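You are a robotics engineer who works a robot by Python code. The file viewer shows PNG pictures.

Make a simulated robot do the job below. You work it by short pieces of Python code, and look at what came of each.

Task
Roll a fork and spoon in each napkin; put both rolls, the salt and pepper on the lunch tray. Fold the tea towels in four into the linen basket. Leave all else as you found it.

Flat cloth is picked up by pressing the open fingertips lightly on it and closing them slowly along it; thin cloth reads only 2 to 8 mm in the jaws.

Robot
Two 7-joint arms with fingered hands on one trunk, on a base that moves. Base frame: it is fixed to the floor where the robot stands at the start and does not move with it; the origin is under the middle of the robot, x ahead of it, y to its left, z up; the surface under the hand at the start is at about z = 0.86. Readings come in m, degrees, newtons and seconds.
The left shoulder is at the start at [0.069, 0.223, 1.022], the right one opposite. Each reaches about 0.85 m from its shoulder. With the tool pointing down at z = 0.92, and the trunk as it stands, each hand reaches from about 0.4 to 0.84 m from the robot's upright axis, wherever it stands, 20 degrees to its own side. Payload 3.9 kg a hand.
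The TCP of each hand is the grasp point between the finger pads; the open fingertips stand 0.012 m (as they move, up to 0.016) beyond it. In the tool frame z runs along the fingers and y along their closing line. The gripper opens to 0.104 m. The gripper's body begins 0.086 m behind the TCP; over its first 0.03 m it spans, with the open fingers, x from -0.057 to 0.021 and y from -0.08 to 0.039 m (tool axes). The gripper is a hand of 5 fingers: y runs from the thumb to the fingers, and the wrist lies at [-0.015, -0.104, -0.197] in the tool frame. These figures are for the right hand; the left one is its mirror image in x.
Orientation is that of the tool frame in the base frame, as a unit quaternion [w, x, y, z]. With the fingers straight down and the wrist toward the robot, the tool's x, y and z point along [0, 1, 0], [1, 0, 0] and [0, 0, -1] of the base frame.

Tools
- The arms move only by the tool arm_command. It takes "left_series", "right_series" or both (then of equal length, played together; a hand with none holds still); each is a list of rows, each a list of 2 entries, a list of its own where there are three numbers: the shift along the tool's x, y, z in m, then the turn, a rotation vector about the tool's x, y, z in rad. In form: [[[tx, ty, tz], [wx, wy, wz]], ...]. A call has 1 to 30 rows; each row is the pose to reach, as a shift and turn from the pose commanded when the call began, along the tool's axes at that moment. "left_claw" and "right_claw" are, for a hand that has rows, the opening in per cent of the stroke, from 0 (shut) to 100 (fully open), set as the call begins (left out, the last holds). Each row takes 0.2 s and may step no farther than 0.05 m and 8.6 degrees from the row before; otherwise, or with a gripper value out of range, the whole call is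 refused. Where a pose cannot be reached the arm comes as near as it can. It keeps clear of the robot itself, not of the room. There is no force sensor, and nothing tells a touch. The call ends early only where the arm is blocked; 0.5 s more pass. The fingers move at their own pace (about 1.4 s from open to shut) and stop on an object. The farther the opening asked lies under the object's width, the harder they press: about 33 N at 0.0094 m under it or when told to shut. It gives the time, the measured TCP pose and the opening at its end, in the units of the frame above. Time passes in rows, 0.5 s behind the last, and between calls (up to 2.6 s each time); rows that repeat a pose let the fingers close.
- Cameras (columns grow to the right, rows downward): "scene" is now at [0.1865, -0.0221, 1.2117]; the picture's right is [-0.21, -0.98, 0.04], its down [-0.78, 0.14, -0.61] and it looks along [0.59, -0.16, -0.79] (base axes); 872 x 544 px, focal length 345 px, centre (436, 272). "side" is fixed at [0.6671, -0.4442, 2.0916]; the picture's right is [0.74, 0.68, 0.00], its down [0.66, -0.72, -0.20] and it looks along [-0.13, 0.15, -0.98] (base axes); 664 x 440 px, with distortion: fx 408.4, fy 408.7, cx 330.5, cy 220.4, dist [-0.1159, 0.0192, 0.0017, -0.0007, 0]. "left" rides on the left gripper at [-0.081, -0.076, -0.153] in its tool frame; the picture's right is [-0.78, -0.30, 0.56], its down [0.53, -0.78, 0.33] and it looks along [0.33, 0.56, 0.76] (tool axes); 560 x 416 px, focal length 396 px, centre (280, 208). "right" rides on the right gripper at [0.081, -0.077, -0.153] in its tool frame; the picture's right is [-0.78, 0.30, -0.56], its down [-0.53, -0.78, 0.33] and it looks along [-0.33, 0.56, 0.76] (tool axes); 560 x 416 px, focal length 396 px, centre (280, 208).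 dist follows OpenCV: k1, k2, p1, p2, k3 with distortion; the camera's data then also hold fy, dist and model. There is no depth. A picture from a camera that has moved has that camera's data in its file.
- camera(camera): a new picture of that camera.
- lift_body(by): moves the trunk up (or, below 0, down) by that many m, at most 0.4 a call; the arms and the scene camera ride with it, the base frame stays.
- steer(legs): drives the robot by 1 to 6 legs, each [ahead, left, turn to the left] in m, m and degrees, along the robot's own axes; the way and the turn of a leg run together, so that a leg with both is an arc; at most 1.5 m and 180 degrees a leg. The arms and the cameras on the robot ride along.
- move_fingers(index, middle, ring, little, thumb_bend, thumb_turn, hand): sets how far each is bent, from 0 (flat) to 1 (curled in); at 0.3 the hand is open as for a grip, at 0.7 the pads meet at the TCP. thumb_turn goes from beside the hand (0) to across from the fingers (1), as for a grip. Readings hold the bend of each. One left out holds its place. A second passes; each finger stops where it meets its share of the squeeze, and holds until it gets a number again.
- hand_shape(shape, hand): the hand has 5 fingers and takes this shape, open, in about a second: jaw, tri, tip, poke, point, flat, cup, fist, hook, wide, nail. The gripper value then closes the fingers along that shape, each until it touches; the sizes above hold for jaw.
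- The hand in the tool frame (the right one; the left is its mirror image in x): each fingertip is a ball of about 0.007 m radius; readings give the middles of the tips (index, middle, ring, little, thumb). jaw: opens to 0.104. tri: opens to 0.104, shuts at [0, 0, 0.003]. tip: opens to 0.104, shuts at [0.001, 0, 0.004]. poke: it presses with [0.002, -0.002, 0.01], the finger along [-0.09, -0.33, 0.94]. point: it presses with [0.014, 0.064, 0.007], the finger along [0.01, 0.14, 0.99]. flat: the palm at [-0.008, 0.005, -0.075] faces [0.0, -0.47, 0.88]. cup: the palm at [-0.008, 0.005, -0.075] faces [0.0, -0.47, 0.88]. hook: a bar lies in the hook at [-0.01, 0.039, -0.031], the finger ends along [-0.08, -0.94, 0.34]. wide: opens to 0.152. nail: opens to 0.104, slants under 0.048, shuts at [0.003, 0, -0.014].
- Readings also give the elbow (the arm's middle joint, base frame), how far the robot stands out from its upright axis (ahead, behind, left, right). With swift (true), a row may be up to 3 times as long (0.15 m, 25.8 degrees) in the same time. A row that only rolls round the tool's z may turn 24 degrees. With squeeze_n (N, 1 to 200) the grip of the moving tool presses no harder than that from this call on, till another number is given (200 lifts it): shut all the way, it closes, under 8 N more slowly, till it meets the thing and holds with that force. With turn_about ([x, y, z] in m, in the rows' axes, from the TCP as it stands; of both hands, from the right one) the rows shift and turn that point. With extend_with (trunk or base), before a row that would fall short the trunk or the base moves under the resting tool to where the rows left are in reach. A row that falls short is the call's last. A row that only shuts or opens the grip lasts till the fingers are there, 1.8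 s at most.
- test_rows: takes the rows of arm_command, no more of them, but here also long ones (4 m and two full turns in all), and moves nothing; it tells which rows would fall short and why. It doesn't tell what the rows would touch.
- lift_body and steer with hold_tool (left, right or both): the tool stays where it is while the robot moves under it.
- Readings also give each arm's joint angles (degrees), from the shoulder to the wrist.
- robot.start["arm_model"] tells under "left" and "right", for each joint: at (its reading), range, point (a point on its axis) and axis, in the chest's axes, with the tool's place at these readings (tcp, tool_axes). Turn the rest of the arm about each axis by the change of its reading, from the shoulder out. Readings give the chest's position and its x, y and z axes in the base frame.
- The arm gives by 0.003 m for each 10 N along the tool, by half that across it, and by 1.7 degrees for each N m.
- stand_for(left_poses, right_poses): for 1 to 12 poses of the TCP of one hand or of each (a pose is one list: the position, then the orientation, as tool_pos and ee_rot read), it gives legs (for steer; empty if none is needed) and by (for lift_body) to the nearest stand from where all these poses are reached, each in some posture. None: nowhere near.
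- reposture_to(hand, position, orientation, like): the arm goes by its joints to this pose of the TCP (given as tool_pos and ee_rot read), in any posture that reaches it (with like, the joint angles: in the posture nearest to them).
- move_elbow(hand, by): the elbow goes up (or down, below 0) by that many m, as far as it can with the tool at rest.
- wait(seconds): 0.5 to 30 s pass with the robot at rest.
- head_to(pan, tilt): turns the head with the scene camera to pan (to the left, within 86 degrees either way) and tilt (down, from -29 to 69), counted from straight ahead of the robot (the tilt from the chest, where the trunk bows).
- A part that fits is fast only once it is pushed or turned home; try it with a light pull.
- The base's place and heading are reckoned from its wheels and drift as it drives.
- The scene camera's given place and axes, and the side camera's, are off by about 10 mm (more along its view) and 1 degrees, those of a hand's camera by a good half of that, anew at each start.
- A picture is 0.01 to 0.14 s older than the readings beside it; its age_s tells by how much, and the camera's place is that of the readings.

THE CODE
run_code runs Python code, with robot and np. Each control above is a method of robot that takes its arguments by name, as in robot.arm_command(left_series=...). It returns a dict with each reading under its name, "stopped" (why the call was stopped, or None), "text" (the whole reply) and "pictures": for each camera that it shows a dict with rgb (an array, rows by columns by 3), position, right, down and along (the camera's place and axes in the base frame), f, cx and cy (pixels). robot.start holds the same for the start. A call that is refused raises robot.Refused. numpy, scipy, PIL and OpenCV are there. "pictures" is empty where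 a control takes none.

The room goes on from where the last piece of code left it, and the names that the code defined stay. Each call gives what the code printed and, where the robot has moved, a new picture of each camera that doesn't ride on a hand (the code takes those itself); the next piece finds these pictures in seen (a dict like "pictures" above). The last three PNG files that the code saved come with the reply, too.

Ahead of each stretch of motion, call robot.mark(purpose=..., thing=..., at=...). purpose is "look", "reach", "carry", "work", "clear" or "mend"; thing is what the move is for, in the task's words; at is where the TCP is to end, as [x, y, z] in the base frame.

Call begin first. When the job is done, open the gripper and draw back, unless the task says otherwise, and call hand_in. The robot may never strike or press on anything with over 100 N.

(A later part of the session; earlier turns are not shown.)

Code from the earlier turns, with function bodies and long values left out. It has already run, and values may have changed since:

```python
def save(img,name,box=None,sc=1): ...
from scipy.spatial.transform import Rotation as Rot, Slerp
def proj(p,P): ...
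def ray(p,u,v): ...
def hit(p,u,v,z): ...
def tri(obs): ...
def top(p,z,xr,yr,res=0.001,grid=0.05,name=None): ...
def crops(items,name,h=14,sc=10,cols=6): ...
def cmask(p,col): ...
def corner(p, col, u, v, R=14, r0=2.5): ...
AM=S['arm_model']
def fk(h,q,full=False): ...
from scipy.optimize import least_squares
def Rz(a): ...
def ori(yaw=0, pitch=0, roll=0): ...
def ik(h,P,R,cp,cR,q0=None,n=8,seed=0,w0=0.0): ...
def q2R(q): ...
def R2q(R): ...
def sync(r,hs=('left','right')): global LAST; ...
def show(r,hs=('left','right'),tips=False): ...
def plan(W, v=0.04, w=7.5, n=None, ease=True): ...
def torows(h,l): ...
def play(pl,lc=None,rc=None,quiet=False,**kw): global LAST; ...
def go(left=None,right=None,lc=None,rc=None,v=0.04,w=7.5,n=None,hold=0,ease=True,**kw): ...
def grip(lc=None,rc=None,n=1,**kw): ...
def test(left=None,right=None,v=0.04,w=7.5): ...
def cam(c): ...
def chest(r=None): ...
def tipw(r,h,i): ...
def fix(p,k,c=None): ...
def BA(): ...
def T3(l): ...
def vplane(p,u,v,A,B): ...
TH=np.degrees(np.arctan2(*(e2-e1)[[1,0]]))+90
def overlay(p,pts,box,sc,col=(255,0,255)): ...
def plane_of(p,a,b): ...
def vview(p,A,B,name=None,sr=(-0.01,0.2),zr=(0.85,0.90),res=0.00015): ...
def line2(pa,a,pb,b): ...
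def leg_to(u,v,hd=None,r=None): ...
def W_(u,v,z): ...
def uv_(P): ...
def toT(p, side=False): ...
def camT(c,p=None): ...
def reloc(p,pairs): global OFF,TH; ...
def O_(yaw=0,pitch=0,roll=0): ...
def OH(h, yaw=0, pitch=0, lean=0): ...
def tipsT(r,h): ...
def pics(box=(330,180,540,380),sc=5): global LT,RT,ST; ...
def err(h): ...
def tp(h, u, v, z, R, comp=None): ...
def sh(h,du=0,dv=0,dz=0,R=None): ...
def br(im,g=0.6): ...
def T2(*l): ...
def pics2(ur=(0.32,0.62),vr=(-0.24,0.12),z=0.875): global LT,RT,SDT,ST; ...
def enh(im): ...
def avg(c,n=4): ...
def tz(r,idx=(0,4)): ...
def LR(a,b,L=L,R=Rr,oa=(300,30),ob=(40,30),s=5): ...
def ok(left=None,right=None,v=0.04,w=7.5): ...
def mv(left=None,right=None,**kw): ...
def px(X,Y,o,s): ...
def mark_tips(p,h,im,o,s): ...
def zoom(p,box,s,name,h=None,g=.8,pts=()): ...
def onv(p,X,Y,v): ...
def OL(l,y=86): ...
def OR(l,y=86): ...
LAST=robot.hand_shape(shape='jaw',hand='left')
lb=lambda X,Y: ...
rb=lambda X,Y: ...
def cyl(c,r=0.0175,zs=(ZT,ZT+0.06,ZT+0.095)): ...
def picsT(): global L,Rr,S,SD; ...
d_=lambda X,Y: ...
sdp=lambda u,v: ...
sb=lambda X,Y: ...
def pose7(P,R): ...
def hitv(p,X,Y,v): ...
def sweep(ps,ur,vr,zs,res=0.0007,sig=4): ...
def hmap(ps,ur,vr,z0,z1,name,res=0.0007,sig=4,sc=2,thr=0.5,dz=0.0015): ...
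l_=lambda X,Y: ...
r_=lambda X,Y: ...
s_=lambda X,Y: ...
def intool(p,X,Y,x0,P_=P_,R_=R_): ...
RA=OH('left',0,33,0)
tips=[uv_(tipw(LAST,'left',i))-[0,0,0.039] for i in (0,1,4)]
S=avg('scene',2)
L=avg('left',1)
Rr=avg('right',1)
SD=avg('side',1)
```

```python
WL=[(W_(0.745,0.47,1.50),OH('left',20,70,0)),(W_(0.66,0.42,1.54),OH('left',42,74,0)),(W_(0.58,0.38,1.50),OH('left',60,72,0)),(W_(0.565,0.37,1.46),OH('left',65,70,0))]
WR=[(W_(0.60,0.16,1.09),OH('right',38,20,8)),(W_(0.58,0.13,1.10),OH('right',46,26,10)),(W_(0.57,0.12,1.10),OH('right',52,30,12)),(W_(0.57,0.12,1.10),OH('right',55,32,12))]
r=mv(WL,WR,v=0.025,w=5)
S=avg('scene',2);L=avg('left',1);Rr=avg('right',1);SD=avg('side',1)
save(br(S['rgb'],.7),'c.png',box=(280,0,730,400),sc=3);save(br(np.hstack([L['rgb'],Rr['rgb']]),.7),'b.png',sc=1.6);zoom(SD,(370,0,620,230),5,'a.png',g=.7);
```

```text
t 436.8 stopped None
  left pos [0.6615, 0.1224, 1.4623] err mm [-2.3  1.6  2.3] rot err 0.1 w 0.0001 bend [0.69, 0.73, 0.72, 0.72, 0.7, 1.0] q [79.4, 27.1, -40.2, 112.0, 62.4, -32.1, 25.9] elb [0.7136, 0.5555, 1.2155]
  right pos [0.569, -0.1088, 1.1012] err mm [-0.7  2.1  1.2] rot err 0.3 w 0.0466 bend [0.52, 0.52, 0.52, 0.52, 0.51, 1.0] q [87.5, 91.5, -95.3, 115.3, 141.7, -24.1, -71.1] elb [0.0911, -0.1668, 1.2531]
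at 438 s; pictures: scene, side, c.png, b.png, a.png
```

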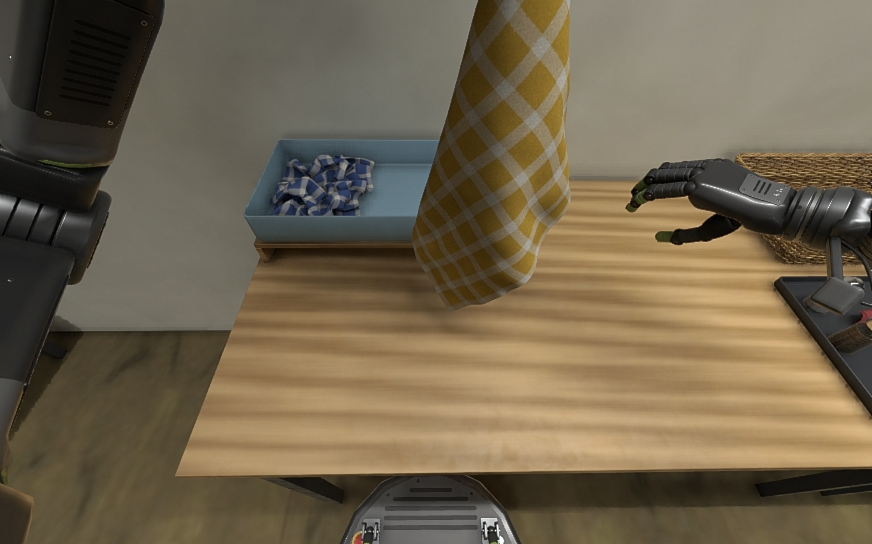

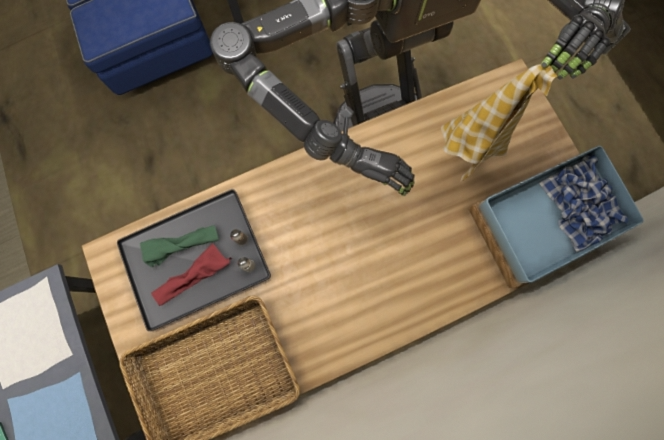

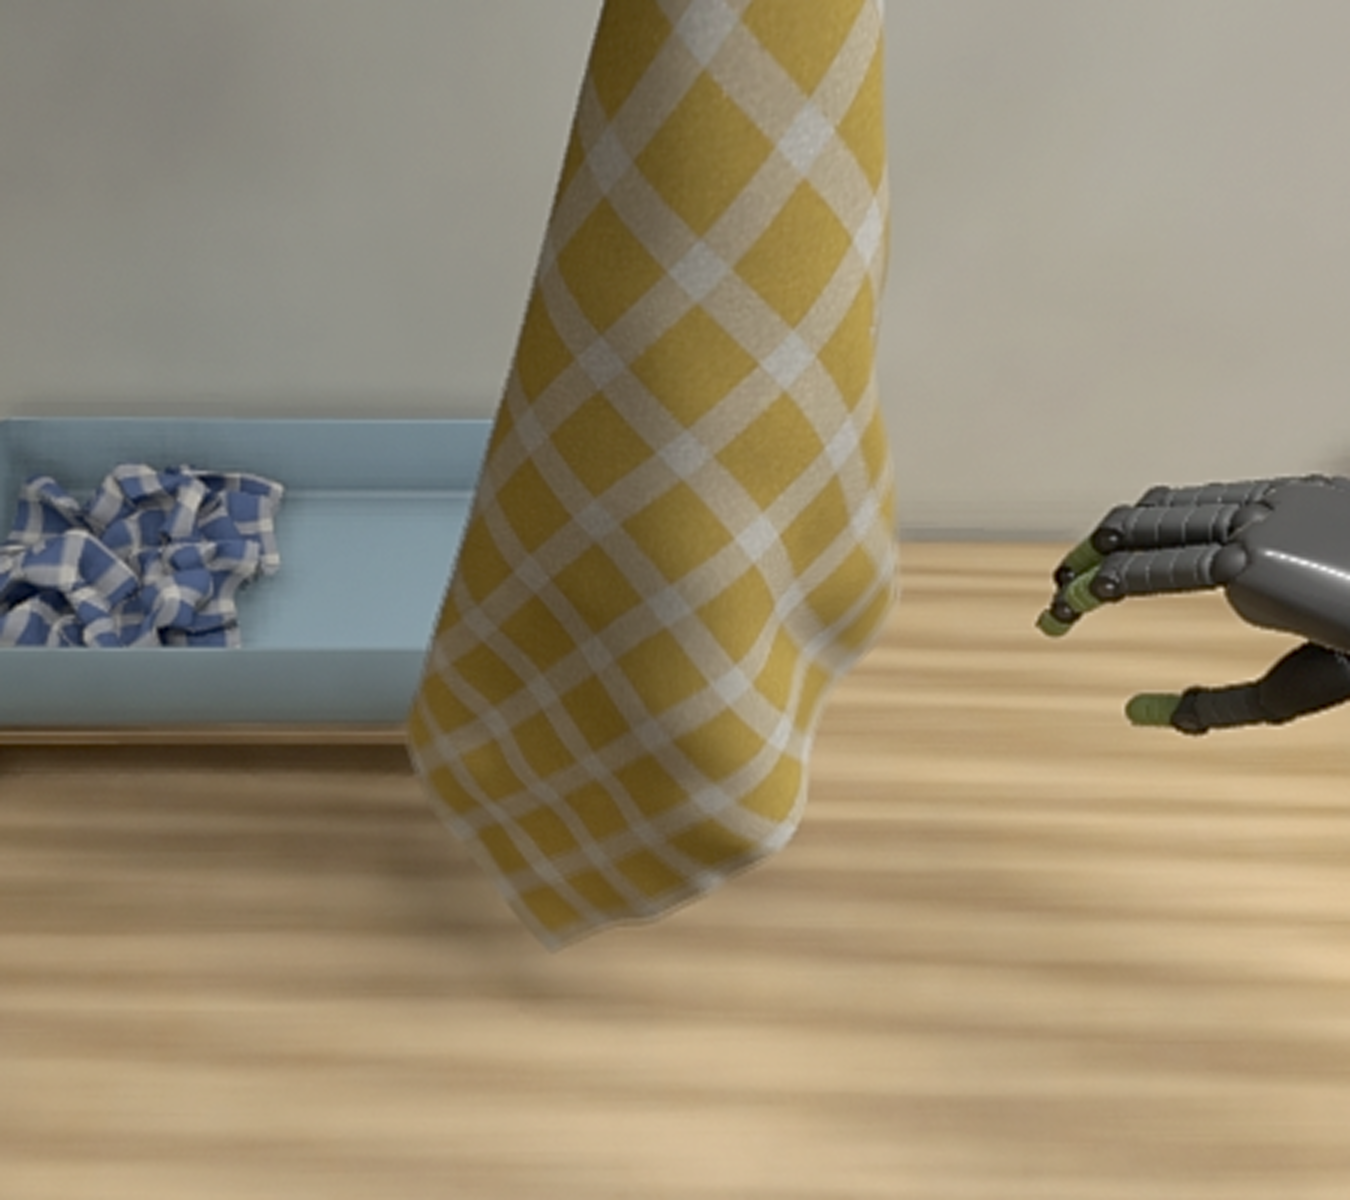

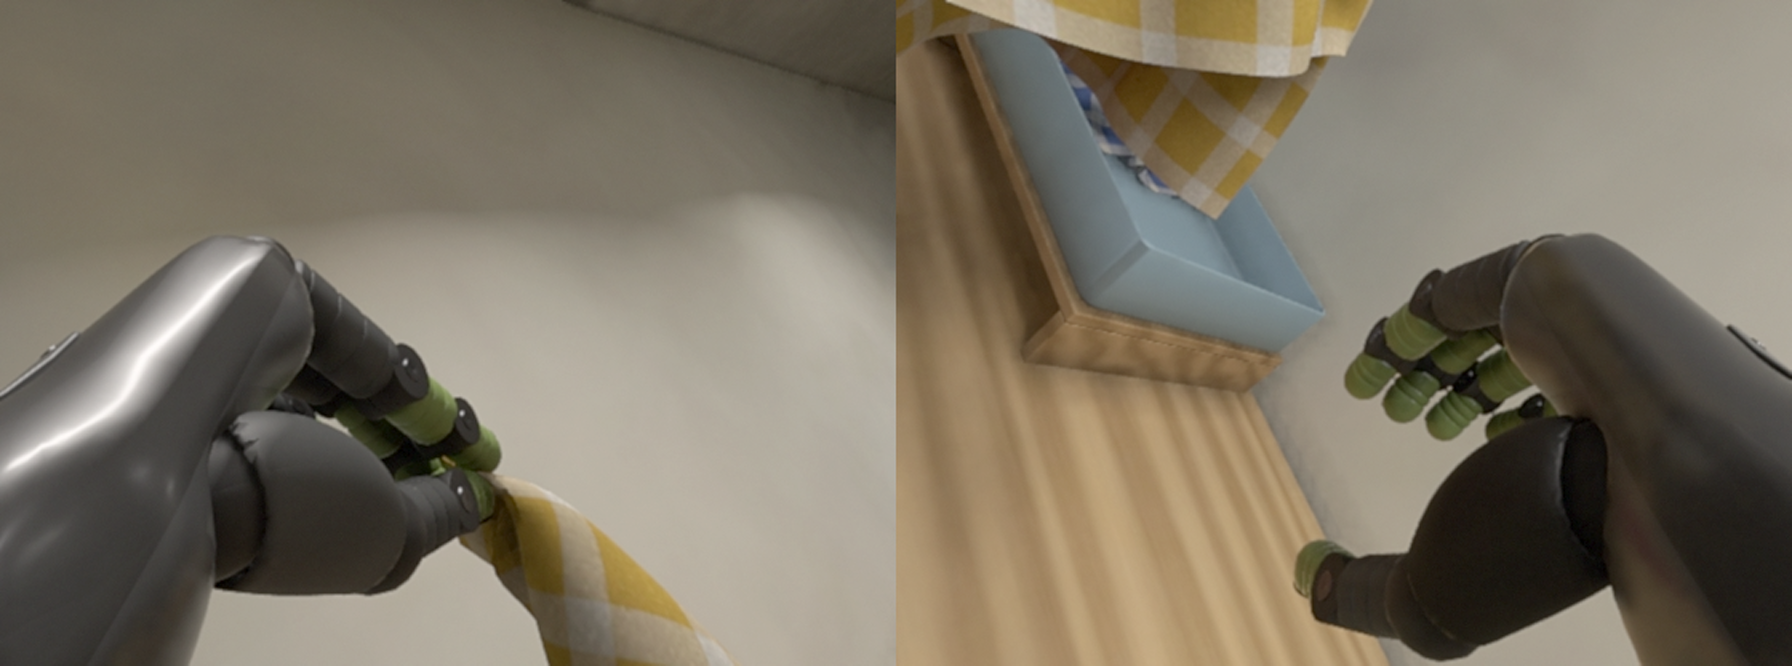

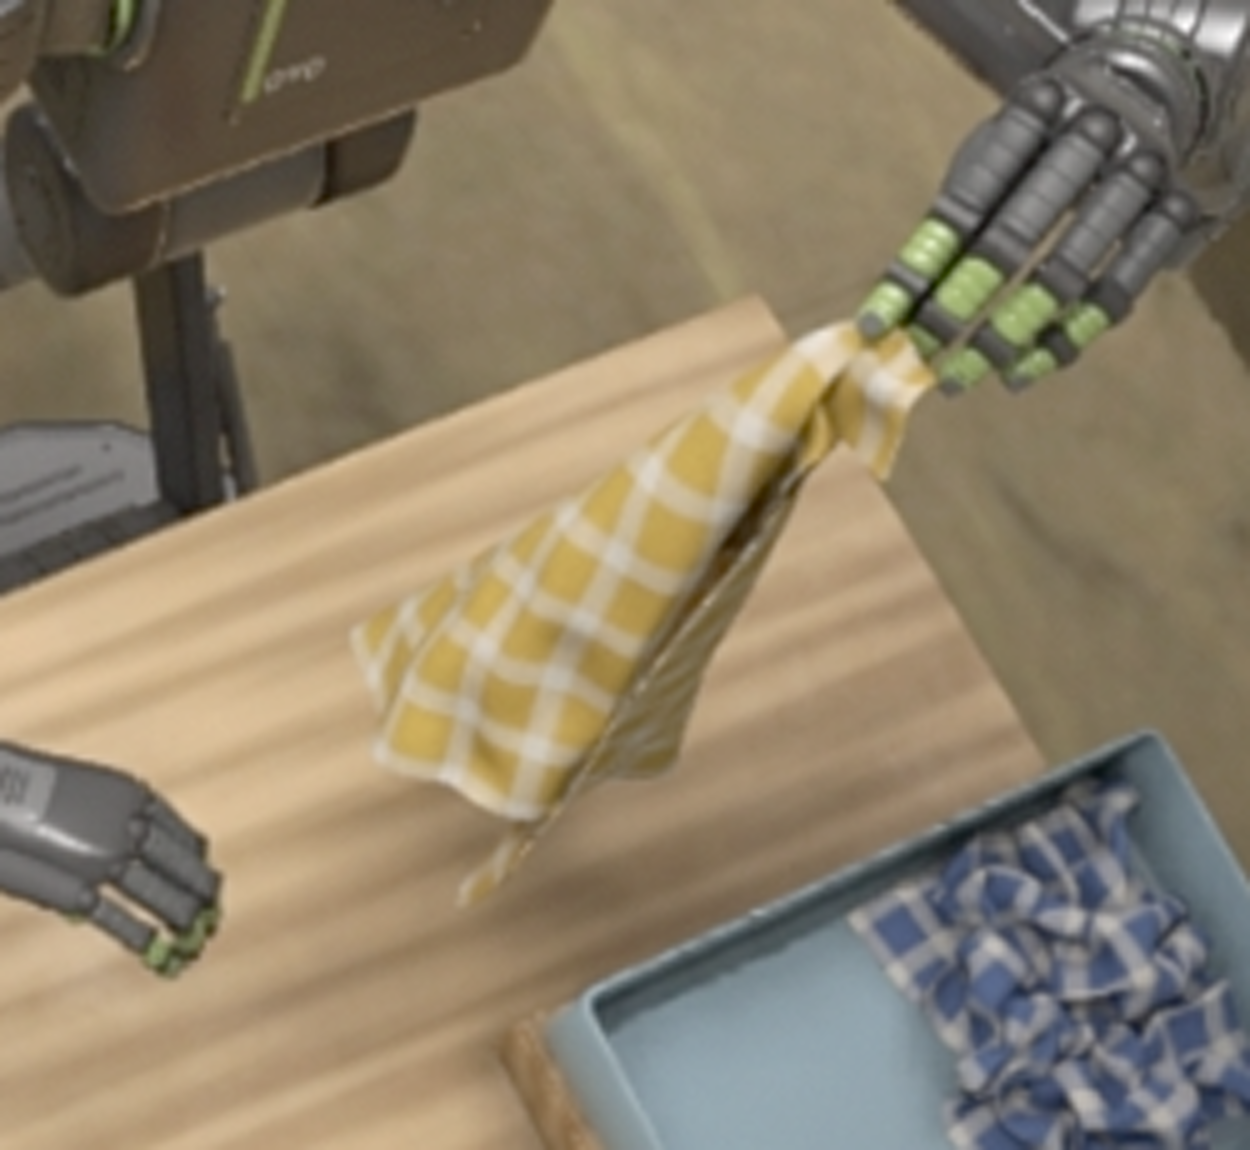

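```python
S=avg('scene',2);Rr=avg('right',3);SD=avg('side',3)
save(br(S['rgb'],.7),'c.png',box=(280,0,730,400),sc=3);zoom(Rr,(0,0,360,240),4,'b.png',g=.6);zoom(SD,(425,80,545,200),9,'a.png',g=.7);
```

```text
at 441 s; pictures: c.png, b.png, a.png
```

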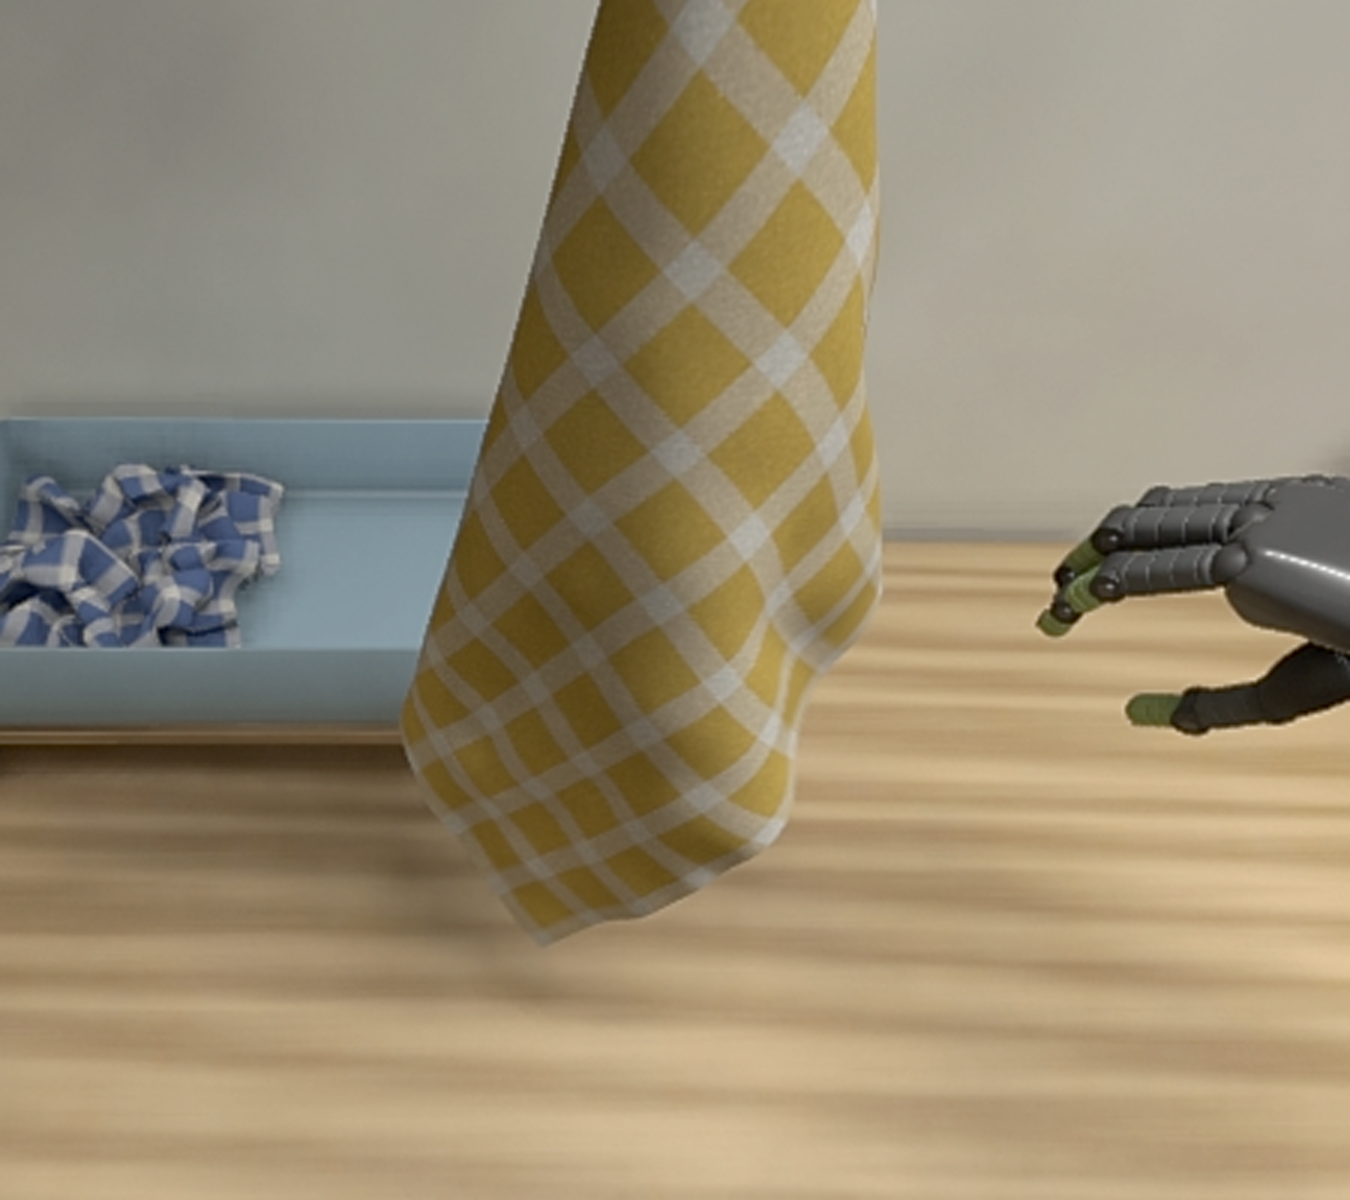

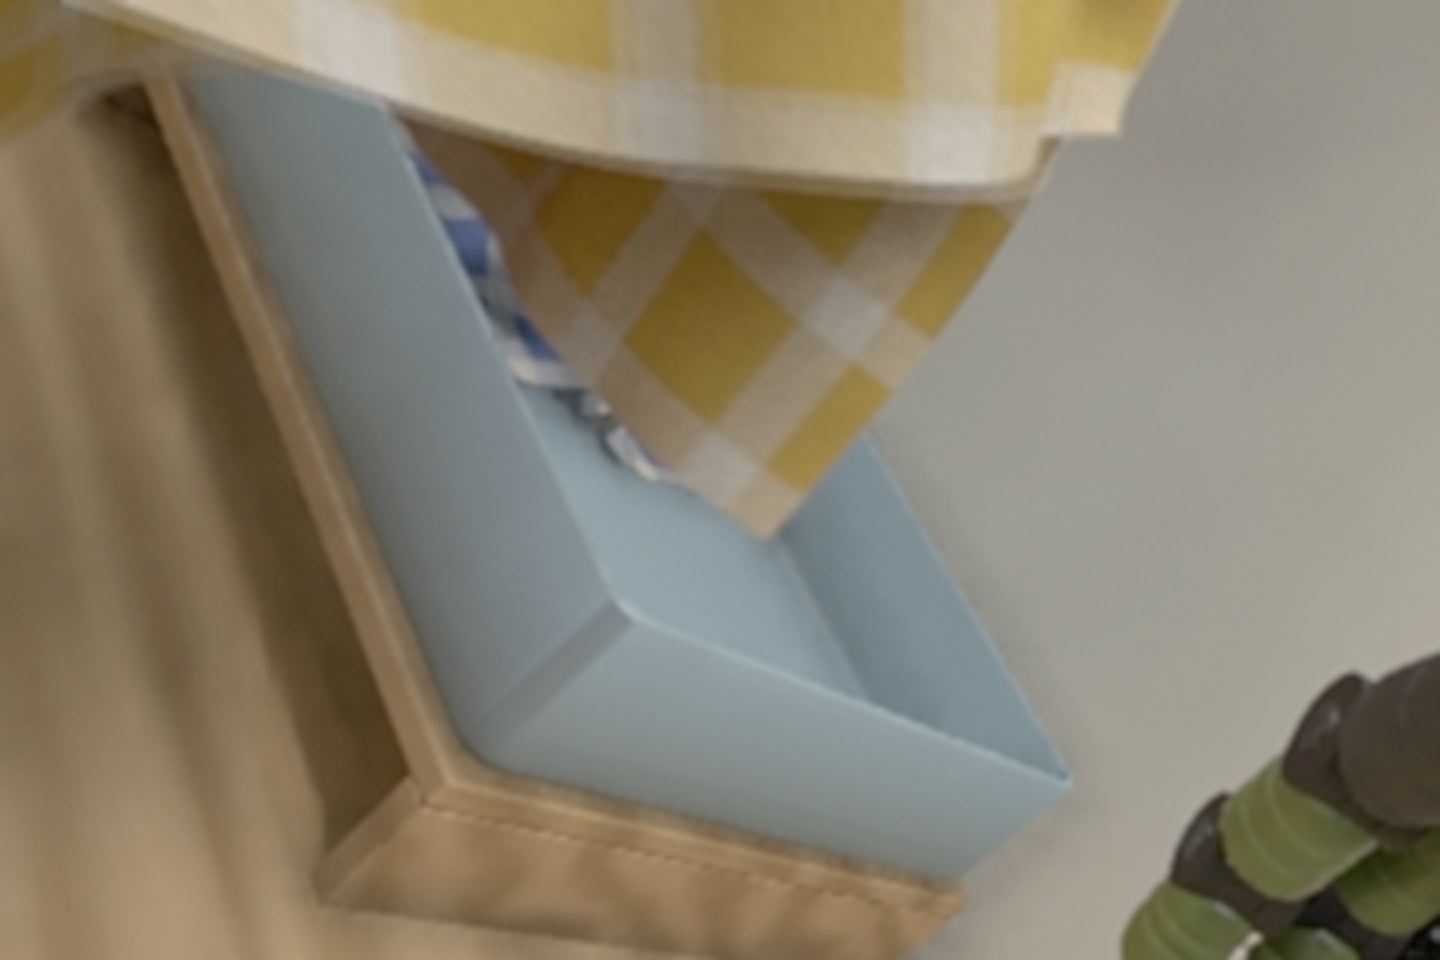

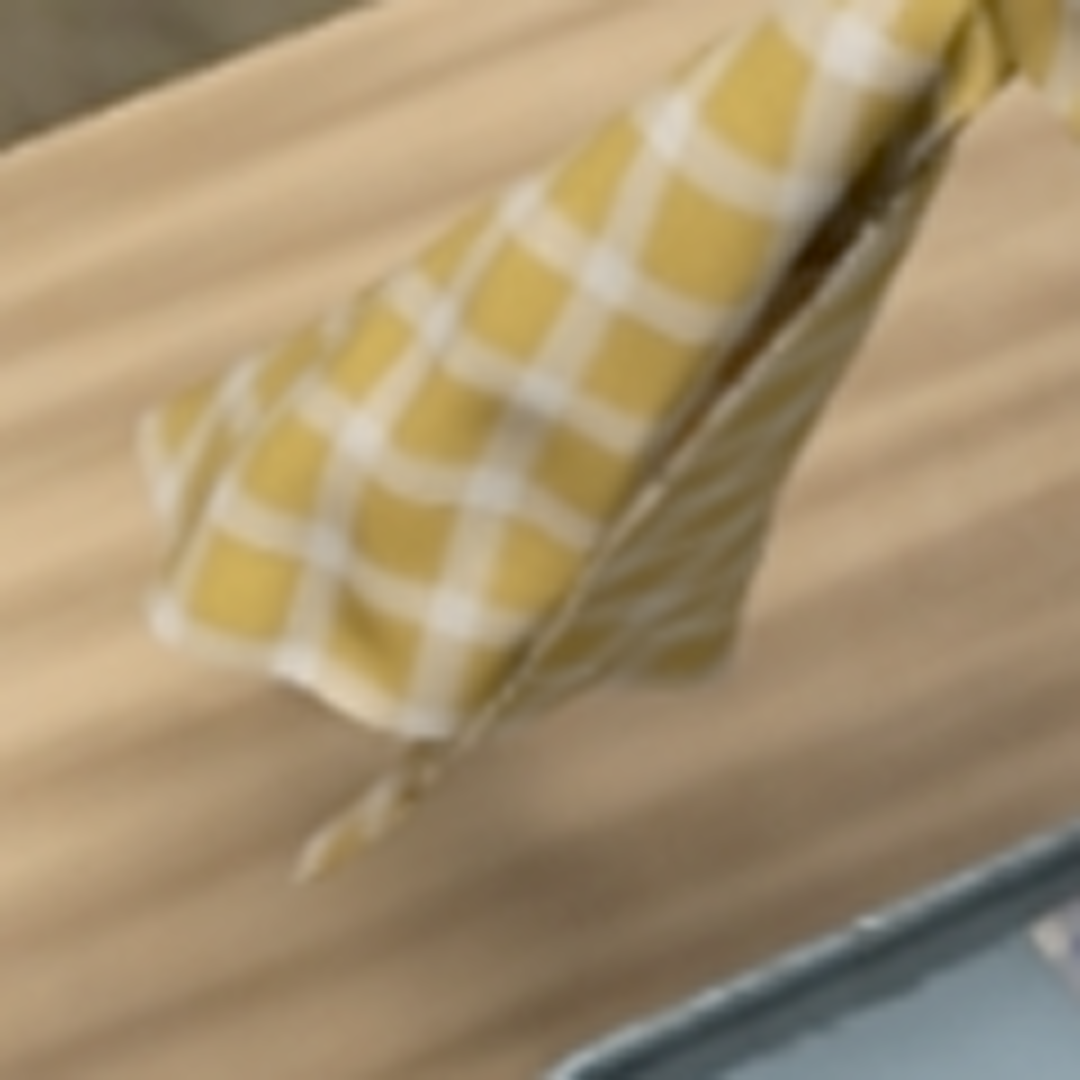

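```python
r_=lambda X,Y:(Rr,*px(X,Y,(0,0),4));d_=lambda X,Y:(SD,*px(X,Y,(425,80),9));s_=lambda X,Y:(S,*px(X,Y,(280,0),3))
print('D');Dp=T2(r_(765,540),d_(297,880))
print('C');Cp=T2(s_(545,945),d_(135,425))
A_=uv_(LAST['left_tool_pos']);print('A',A_,'AD',np.linalg.norm(Dp-A_),'AC',np.linalg.norm(Cp-A_))
obs=[((0,0,0),(0,0,0,0),(765,540)),((0,1,0),(0,0,0,0),(808,495)),((1,0,0),(0,0,0,0),(893,388)),((1,1,0),(0,0,0,0),(935,338)),((2,0,0),(0,0,0,0),(1015,222)),
((0,1,0),(0,0,1,0),(762,468)),((1,0,0),(0,0,1,0),(848,360)),((1,1,0),(0,0,1,0),(885,312)),((0,1,0),(0,1,1,0),(715,428)),((1,0,0),(0,1,1,0),(792,322)),((1,0,0),(1,0,1,0),(700,232)),((0,1,0),(1,0,1,0),(622,345)),((1,1,0),(0,1,1,0),(830,275))]
def resid(x):
    R=Rot.from_rotvec(x[:3]).as_matrix();D=x[3:6];p,w,b0,h=x[6:10];o=[]
    for a,b,q in obs:
        aa=a[0]*p+a[1]*w+(h if a[0]+a[1]>0 else 0);bb=b[0]*p+b[1]*w+b[2]*b0
        o+=list(proj(Rr,D+R@[aa,bb,0])-np.array(px(*q,(0,0),4)))
    o+=list(proj(SD,D)-np.array(px(297,880,(425,80),9)))
    return np.array(o)
e1=(A_-Dp)/np.linalg.norm(A_-Dp)
for g in([0,1,0],[-1,0.3,0]):
    e2=np.array(g,float);e2-=e1*(e2@e1);e2/=np.linalg.norm(e2)
    s=least_squares(resid,np.r_[Rot.from_matrix(np.array([e1,e2,np.cross(e1,e2)]).T).as_rotvec(),Dp,0.04,0.012,0.012,0])
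    RD=Rot.from_rotvec(s.x[:3]).as_matrix();print(s.cost,s.x[3:].round(4),'\n',RD.T.round(2))
```

```text
D
[0.6222 0.2828 1.0711] [[-1.2, -3.5], [-0.6, 0.9]]
C
[0.4631 0.3624 0.9976] [[13.4, 8.7], [8.0, 0.3]]
A [0.56221637 0.37059656 1.4623    ] AD 0.40540897961451133 AC 0.47522276285271925
18.304204600158787 [ 0.6241  0.2799  1.0705  0.0394  0.0125  0.0107 -0.0017] 
 [[ 0.09  0.28  0.96]
 [-0.36  0.9  -0.23]
 [-0.93 -0.32  0.18]]
34.37897414167689 [6.2400e-01 2.8020e-01 1.0704e+00 3.7300e-02 1.2200e-02 1.1100e-02
 3.0000e-04] 
 [[ 0.04  0.23  0.97]
 [-0.97  0.23 -0.02]
 [-0.23 -0.95  0.23]]
at 441 s; pictures: none, as the robot has not moved
```

```python
T2(r_(960,160),d_(425,722));T2(r_(660,135),d_(297,665),s_(805,655));T2(r_(350,35),d_(165,618),s_(770,828))
e1=np.array([0.09,0.28,0.96]);e2=np.array([-0.36,0.90,-0.23]);e1/=np.linalg.norm(e1);e2-=e1*(e1@e2);e2/=np.linalg.norm(e2);ny=np.cross(e2,e1)
Dp=np.array([0.624,0.280,1.0705])
print('B on the flap plane',(lambda d:Rr['position']+d*((Dp-Rr['position'])@ny)/(d@ny))(ray(Rr,*px(1120,133,(0,0),4))))
cp,cR=chest()
for a in(0,15,30):
    c,s_a=np.cos(np.radians(a)),np.sin(np.radians(a))
    zt=e2*c-e1*s_a;xt=np.cross(ny,zt);Rd=Rz(TH)@np.array([xt,ny,zt]).T
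    o=ik('right',W_(*(Dp+0.018*(e1+e2))),Rd,cp,cR,q0=LAST['right_joint angles'],n=1);print(a,zt.round(2),round(o[0],2),round(o[1]),o[2].round(),uv_(o[3]).round(2))
    test(right=[(W_(*(Dp+0.018*e1-0.06*e2)),Rd),(W_(*(Dp+0.018*(e1+e2))),Rd)])
print(AM['right']['range'])
```

```text
[0.6089 0.3051 1.1472] [[-1.3, -4.4], [-0.5, 1.2]]
[0.559  0.2844 1.1204] [[12.4, 9.0], [-6.0, -2.9], [-11.9, -3.5]]
[0.5138 0.2883 1.0826] [[-16.3, 34.5], [-2.0, -7.8], [-3.4, -17.2]]
B on the flap plane [0.63516614 0.30414475 1.170672  ]
0 [-0.36  0.9  -0.23] 0.0 25 [ 57.  54. -64.  88. 139. -46.  15.] [ 0.32 -0.05  1.15]
every row is in reach
right fingertips at the last pose, as now bent (base frame): [[0.716, 0.041, 1.083], [0.714, 0.037, 1.067], [0.711, 0.031, 1.052], [0.709, 0.014, 1.04], [0.654, 0.043, 1.089]]
15 [-0.37  0.8  -0.47] 0.0 26 [ 81.  56. -90.  91. 138. -41.  15.] [ 0.34 -0.05  1.22]
every row is in reach
right fingertips at the last pose, as now bent (base frame): [[0.716, 0.042, 1.082], [0.714, 0.034, 1.067], [0.711, 0.024, 1.054], [0.71, 0.005, 1.046], [0.654, 0.043, 1.088]]
30 [-0.36  0.64 -0.68] 0.0 31 [ 101.   52. -111.   94.  133.  -38.   19.] [ 0.35 -0.04  1.29]
every row is in reach
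right fingertips at the last pose, as now bent (base frame): [[0.716, 0.043, 1.08], [0.714, 0.031, 1.068], [0.711, 0.018, 1.058], [0.711, -0.002, 1.055], [0.654, 0.042, 1.088]]
[[-66.0, 170.0], [-23.0, 147.0], [-147.0, 147.0], [2.0, 144.0], [-164.0, 164.0], [-115.0, 115.0], [-172.0, 172.0]]
at 441 s; pictures: scene, side
```

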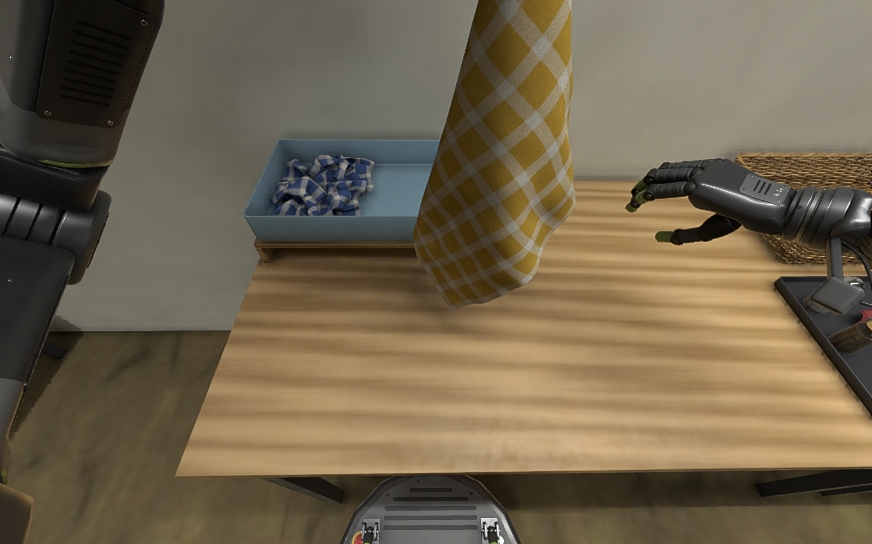

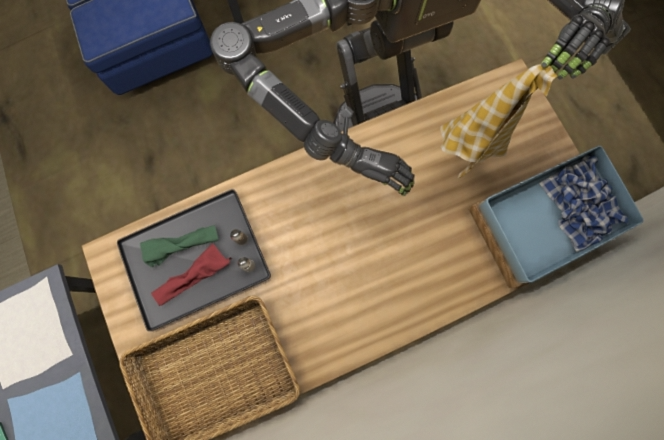

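```python
a=10;c,s_a=np.cos(np.radians(a)),np.sin(np.radians(a))
zt=e2*c-e1*s_a;xt=np.cross(ny,zt);Rd=Rz(TH)@np.array([xt,ny,zt]).T
Gd=Dp+0.020*e1+0.017*e2
robot.mark(purpose='reach',thing='second corner of the yellow tea towel',at=W_(*Gd).tolist())
r=mv(None,[(W_(*(Gd-zt*0.10)),Rd),(W_(*(Gd-zt*0.05)),Rd)],rc=50,v=[0.03,0.02],w=8)
Rr=avg('right',1);SD=avg('side',1);S=avg('scene',1)
zoom(Rr,(0,60,460,416),3,'b.png','right',g=.6,pts=[Dp,Gd,Dp+0.05*e1,Dp+0.05*e2]);zoom(SD,(400,100,520,220),9,'a.png',g=.7,pts=[Dp]);
```

```text
t 444.7 stopped None
  right pos [0.6869, -0.0086, 1.1057] err mm [-0.3  1.7  0.4] rot err 0.3 w 0.0508 bend [0.5, 0.5, 0.5, 0.5, 0.51, 1.0] q [77.2, 57.3, -82.0, 84.0, 143.3, -50.1, 11.7] elb [0.2802, -0.1826, 1.2129]
at 445 s; pictures: scene, side, b.png, a.png
```

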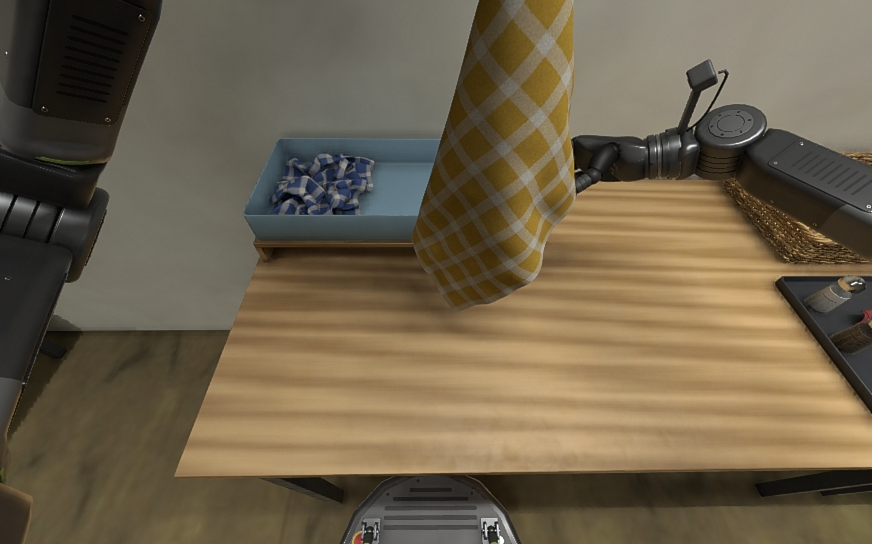

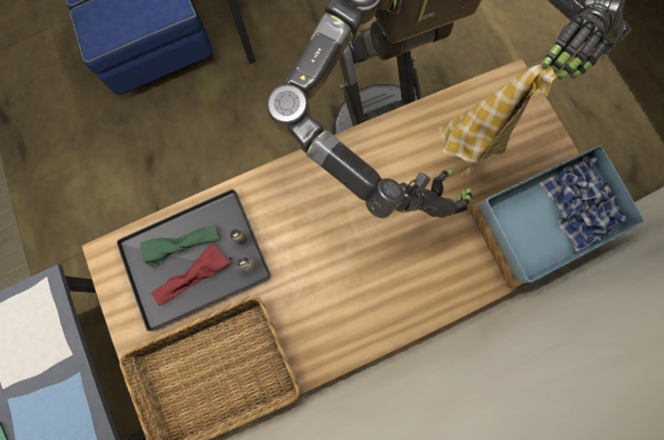

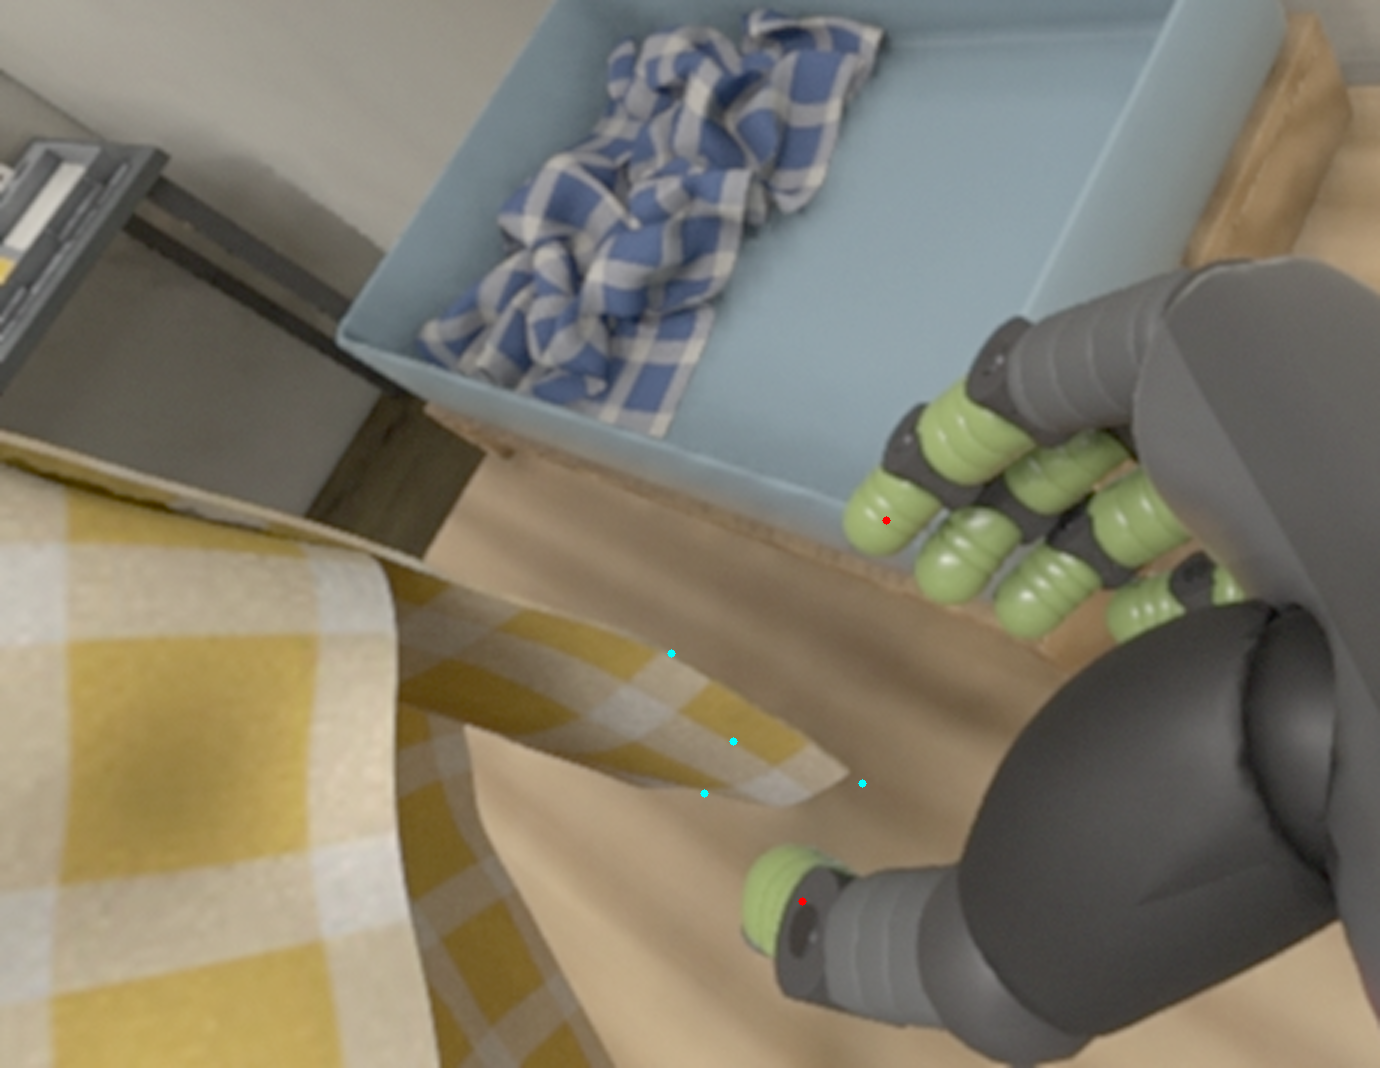

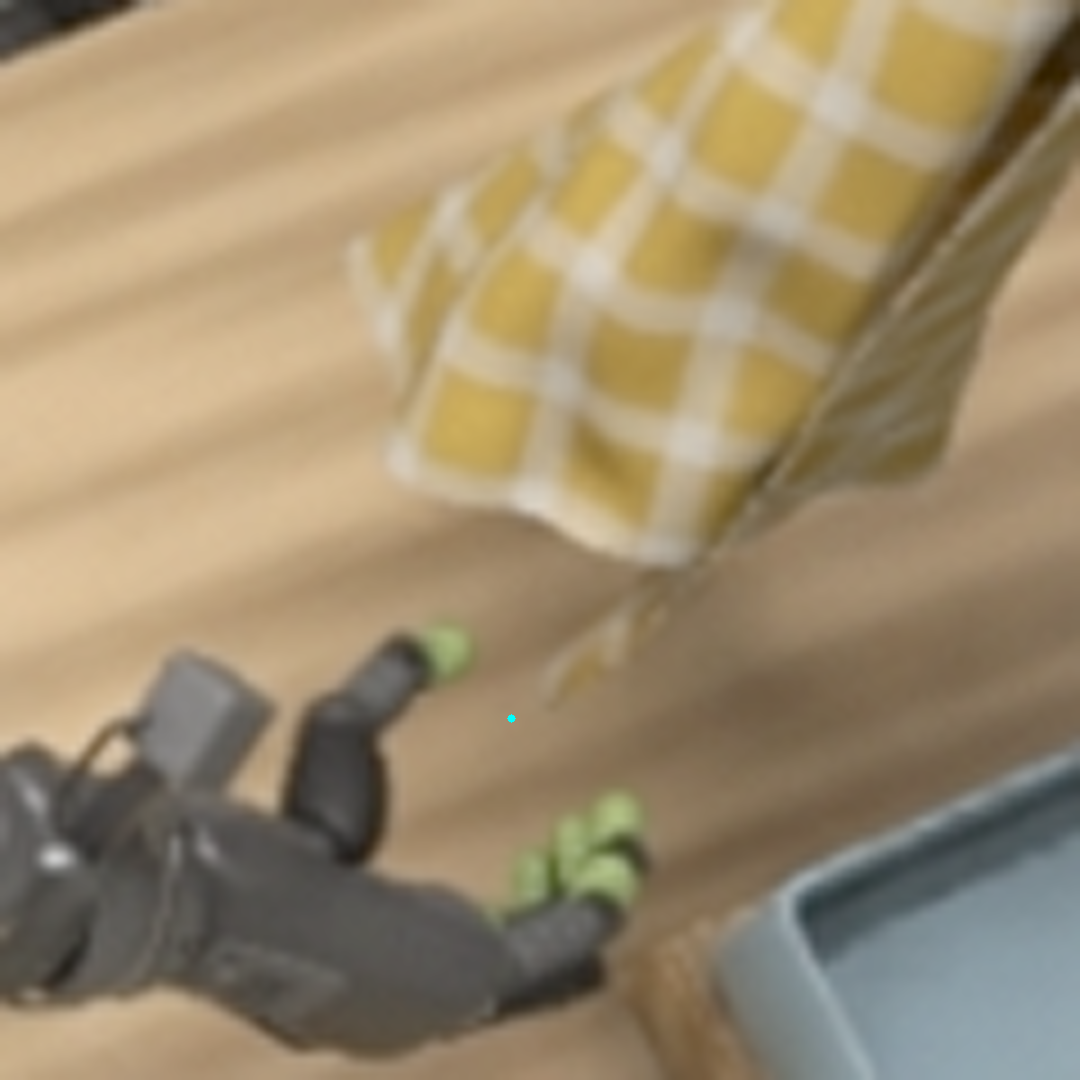

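```python
Dn=T2((Rr,*px(848,772,(0,60),3)),(SD,*px(545,708,(400,100),9)))
Dp2=(Dn*0.6+Dp*0.4);Gd=Dp2+0.020*e1+0.018*e2;print(Gd)
r=mv(None,[(W_(*Gd),Rd)],v=0.016,quiet=True)
r=grip(None,0,n=1,squeeze_n=20)
Rr=avg('right',1);SD=avg('side',1);S=avg('scene',1)
zoom(Rr,(0,60,460,416),3,'b.png',g=.6);zoom(SD,(400,100,520,220),9,'a.png',g=.7);
```

```text
[0.6237 0.298  1.0525] [[-1.2, 0.8], [-0.0, 0.3]]
[0.61910047 0.31265918 1.07466629]
t 449.3 stopped None
  right pos [0.6909, 0.049, 1.0747] err mm [0.  2.3 0. ] rot err 0.3 w 0.0 bend [0.7, 0.71, 0.72, 0.72, 0.7, 1.0] q [75.6, 55.2, -85.7, 91.6, 140.3, -39.4, 14.4] elb [0.292, -0.1753, 1.2024]
at 450 s; pictures: scene, side, b.png, a.png
```

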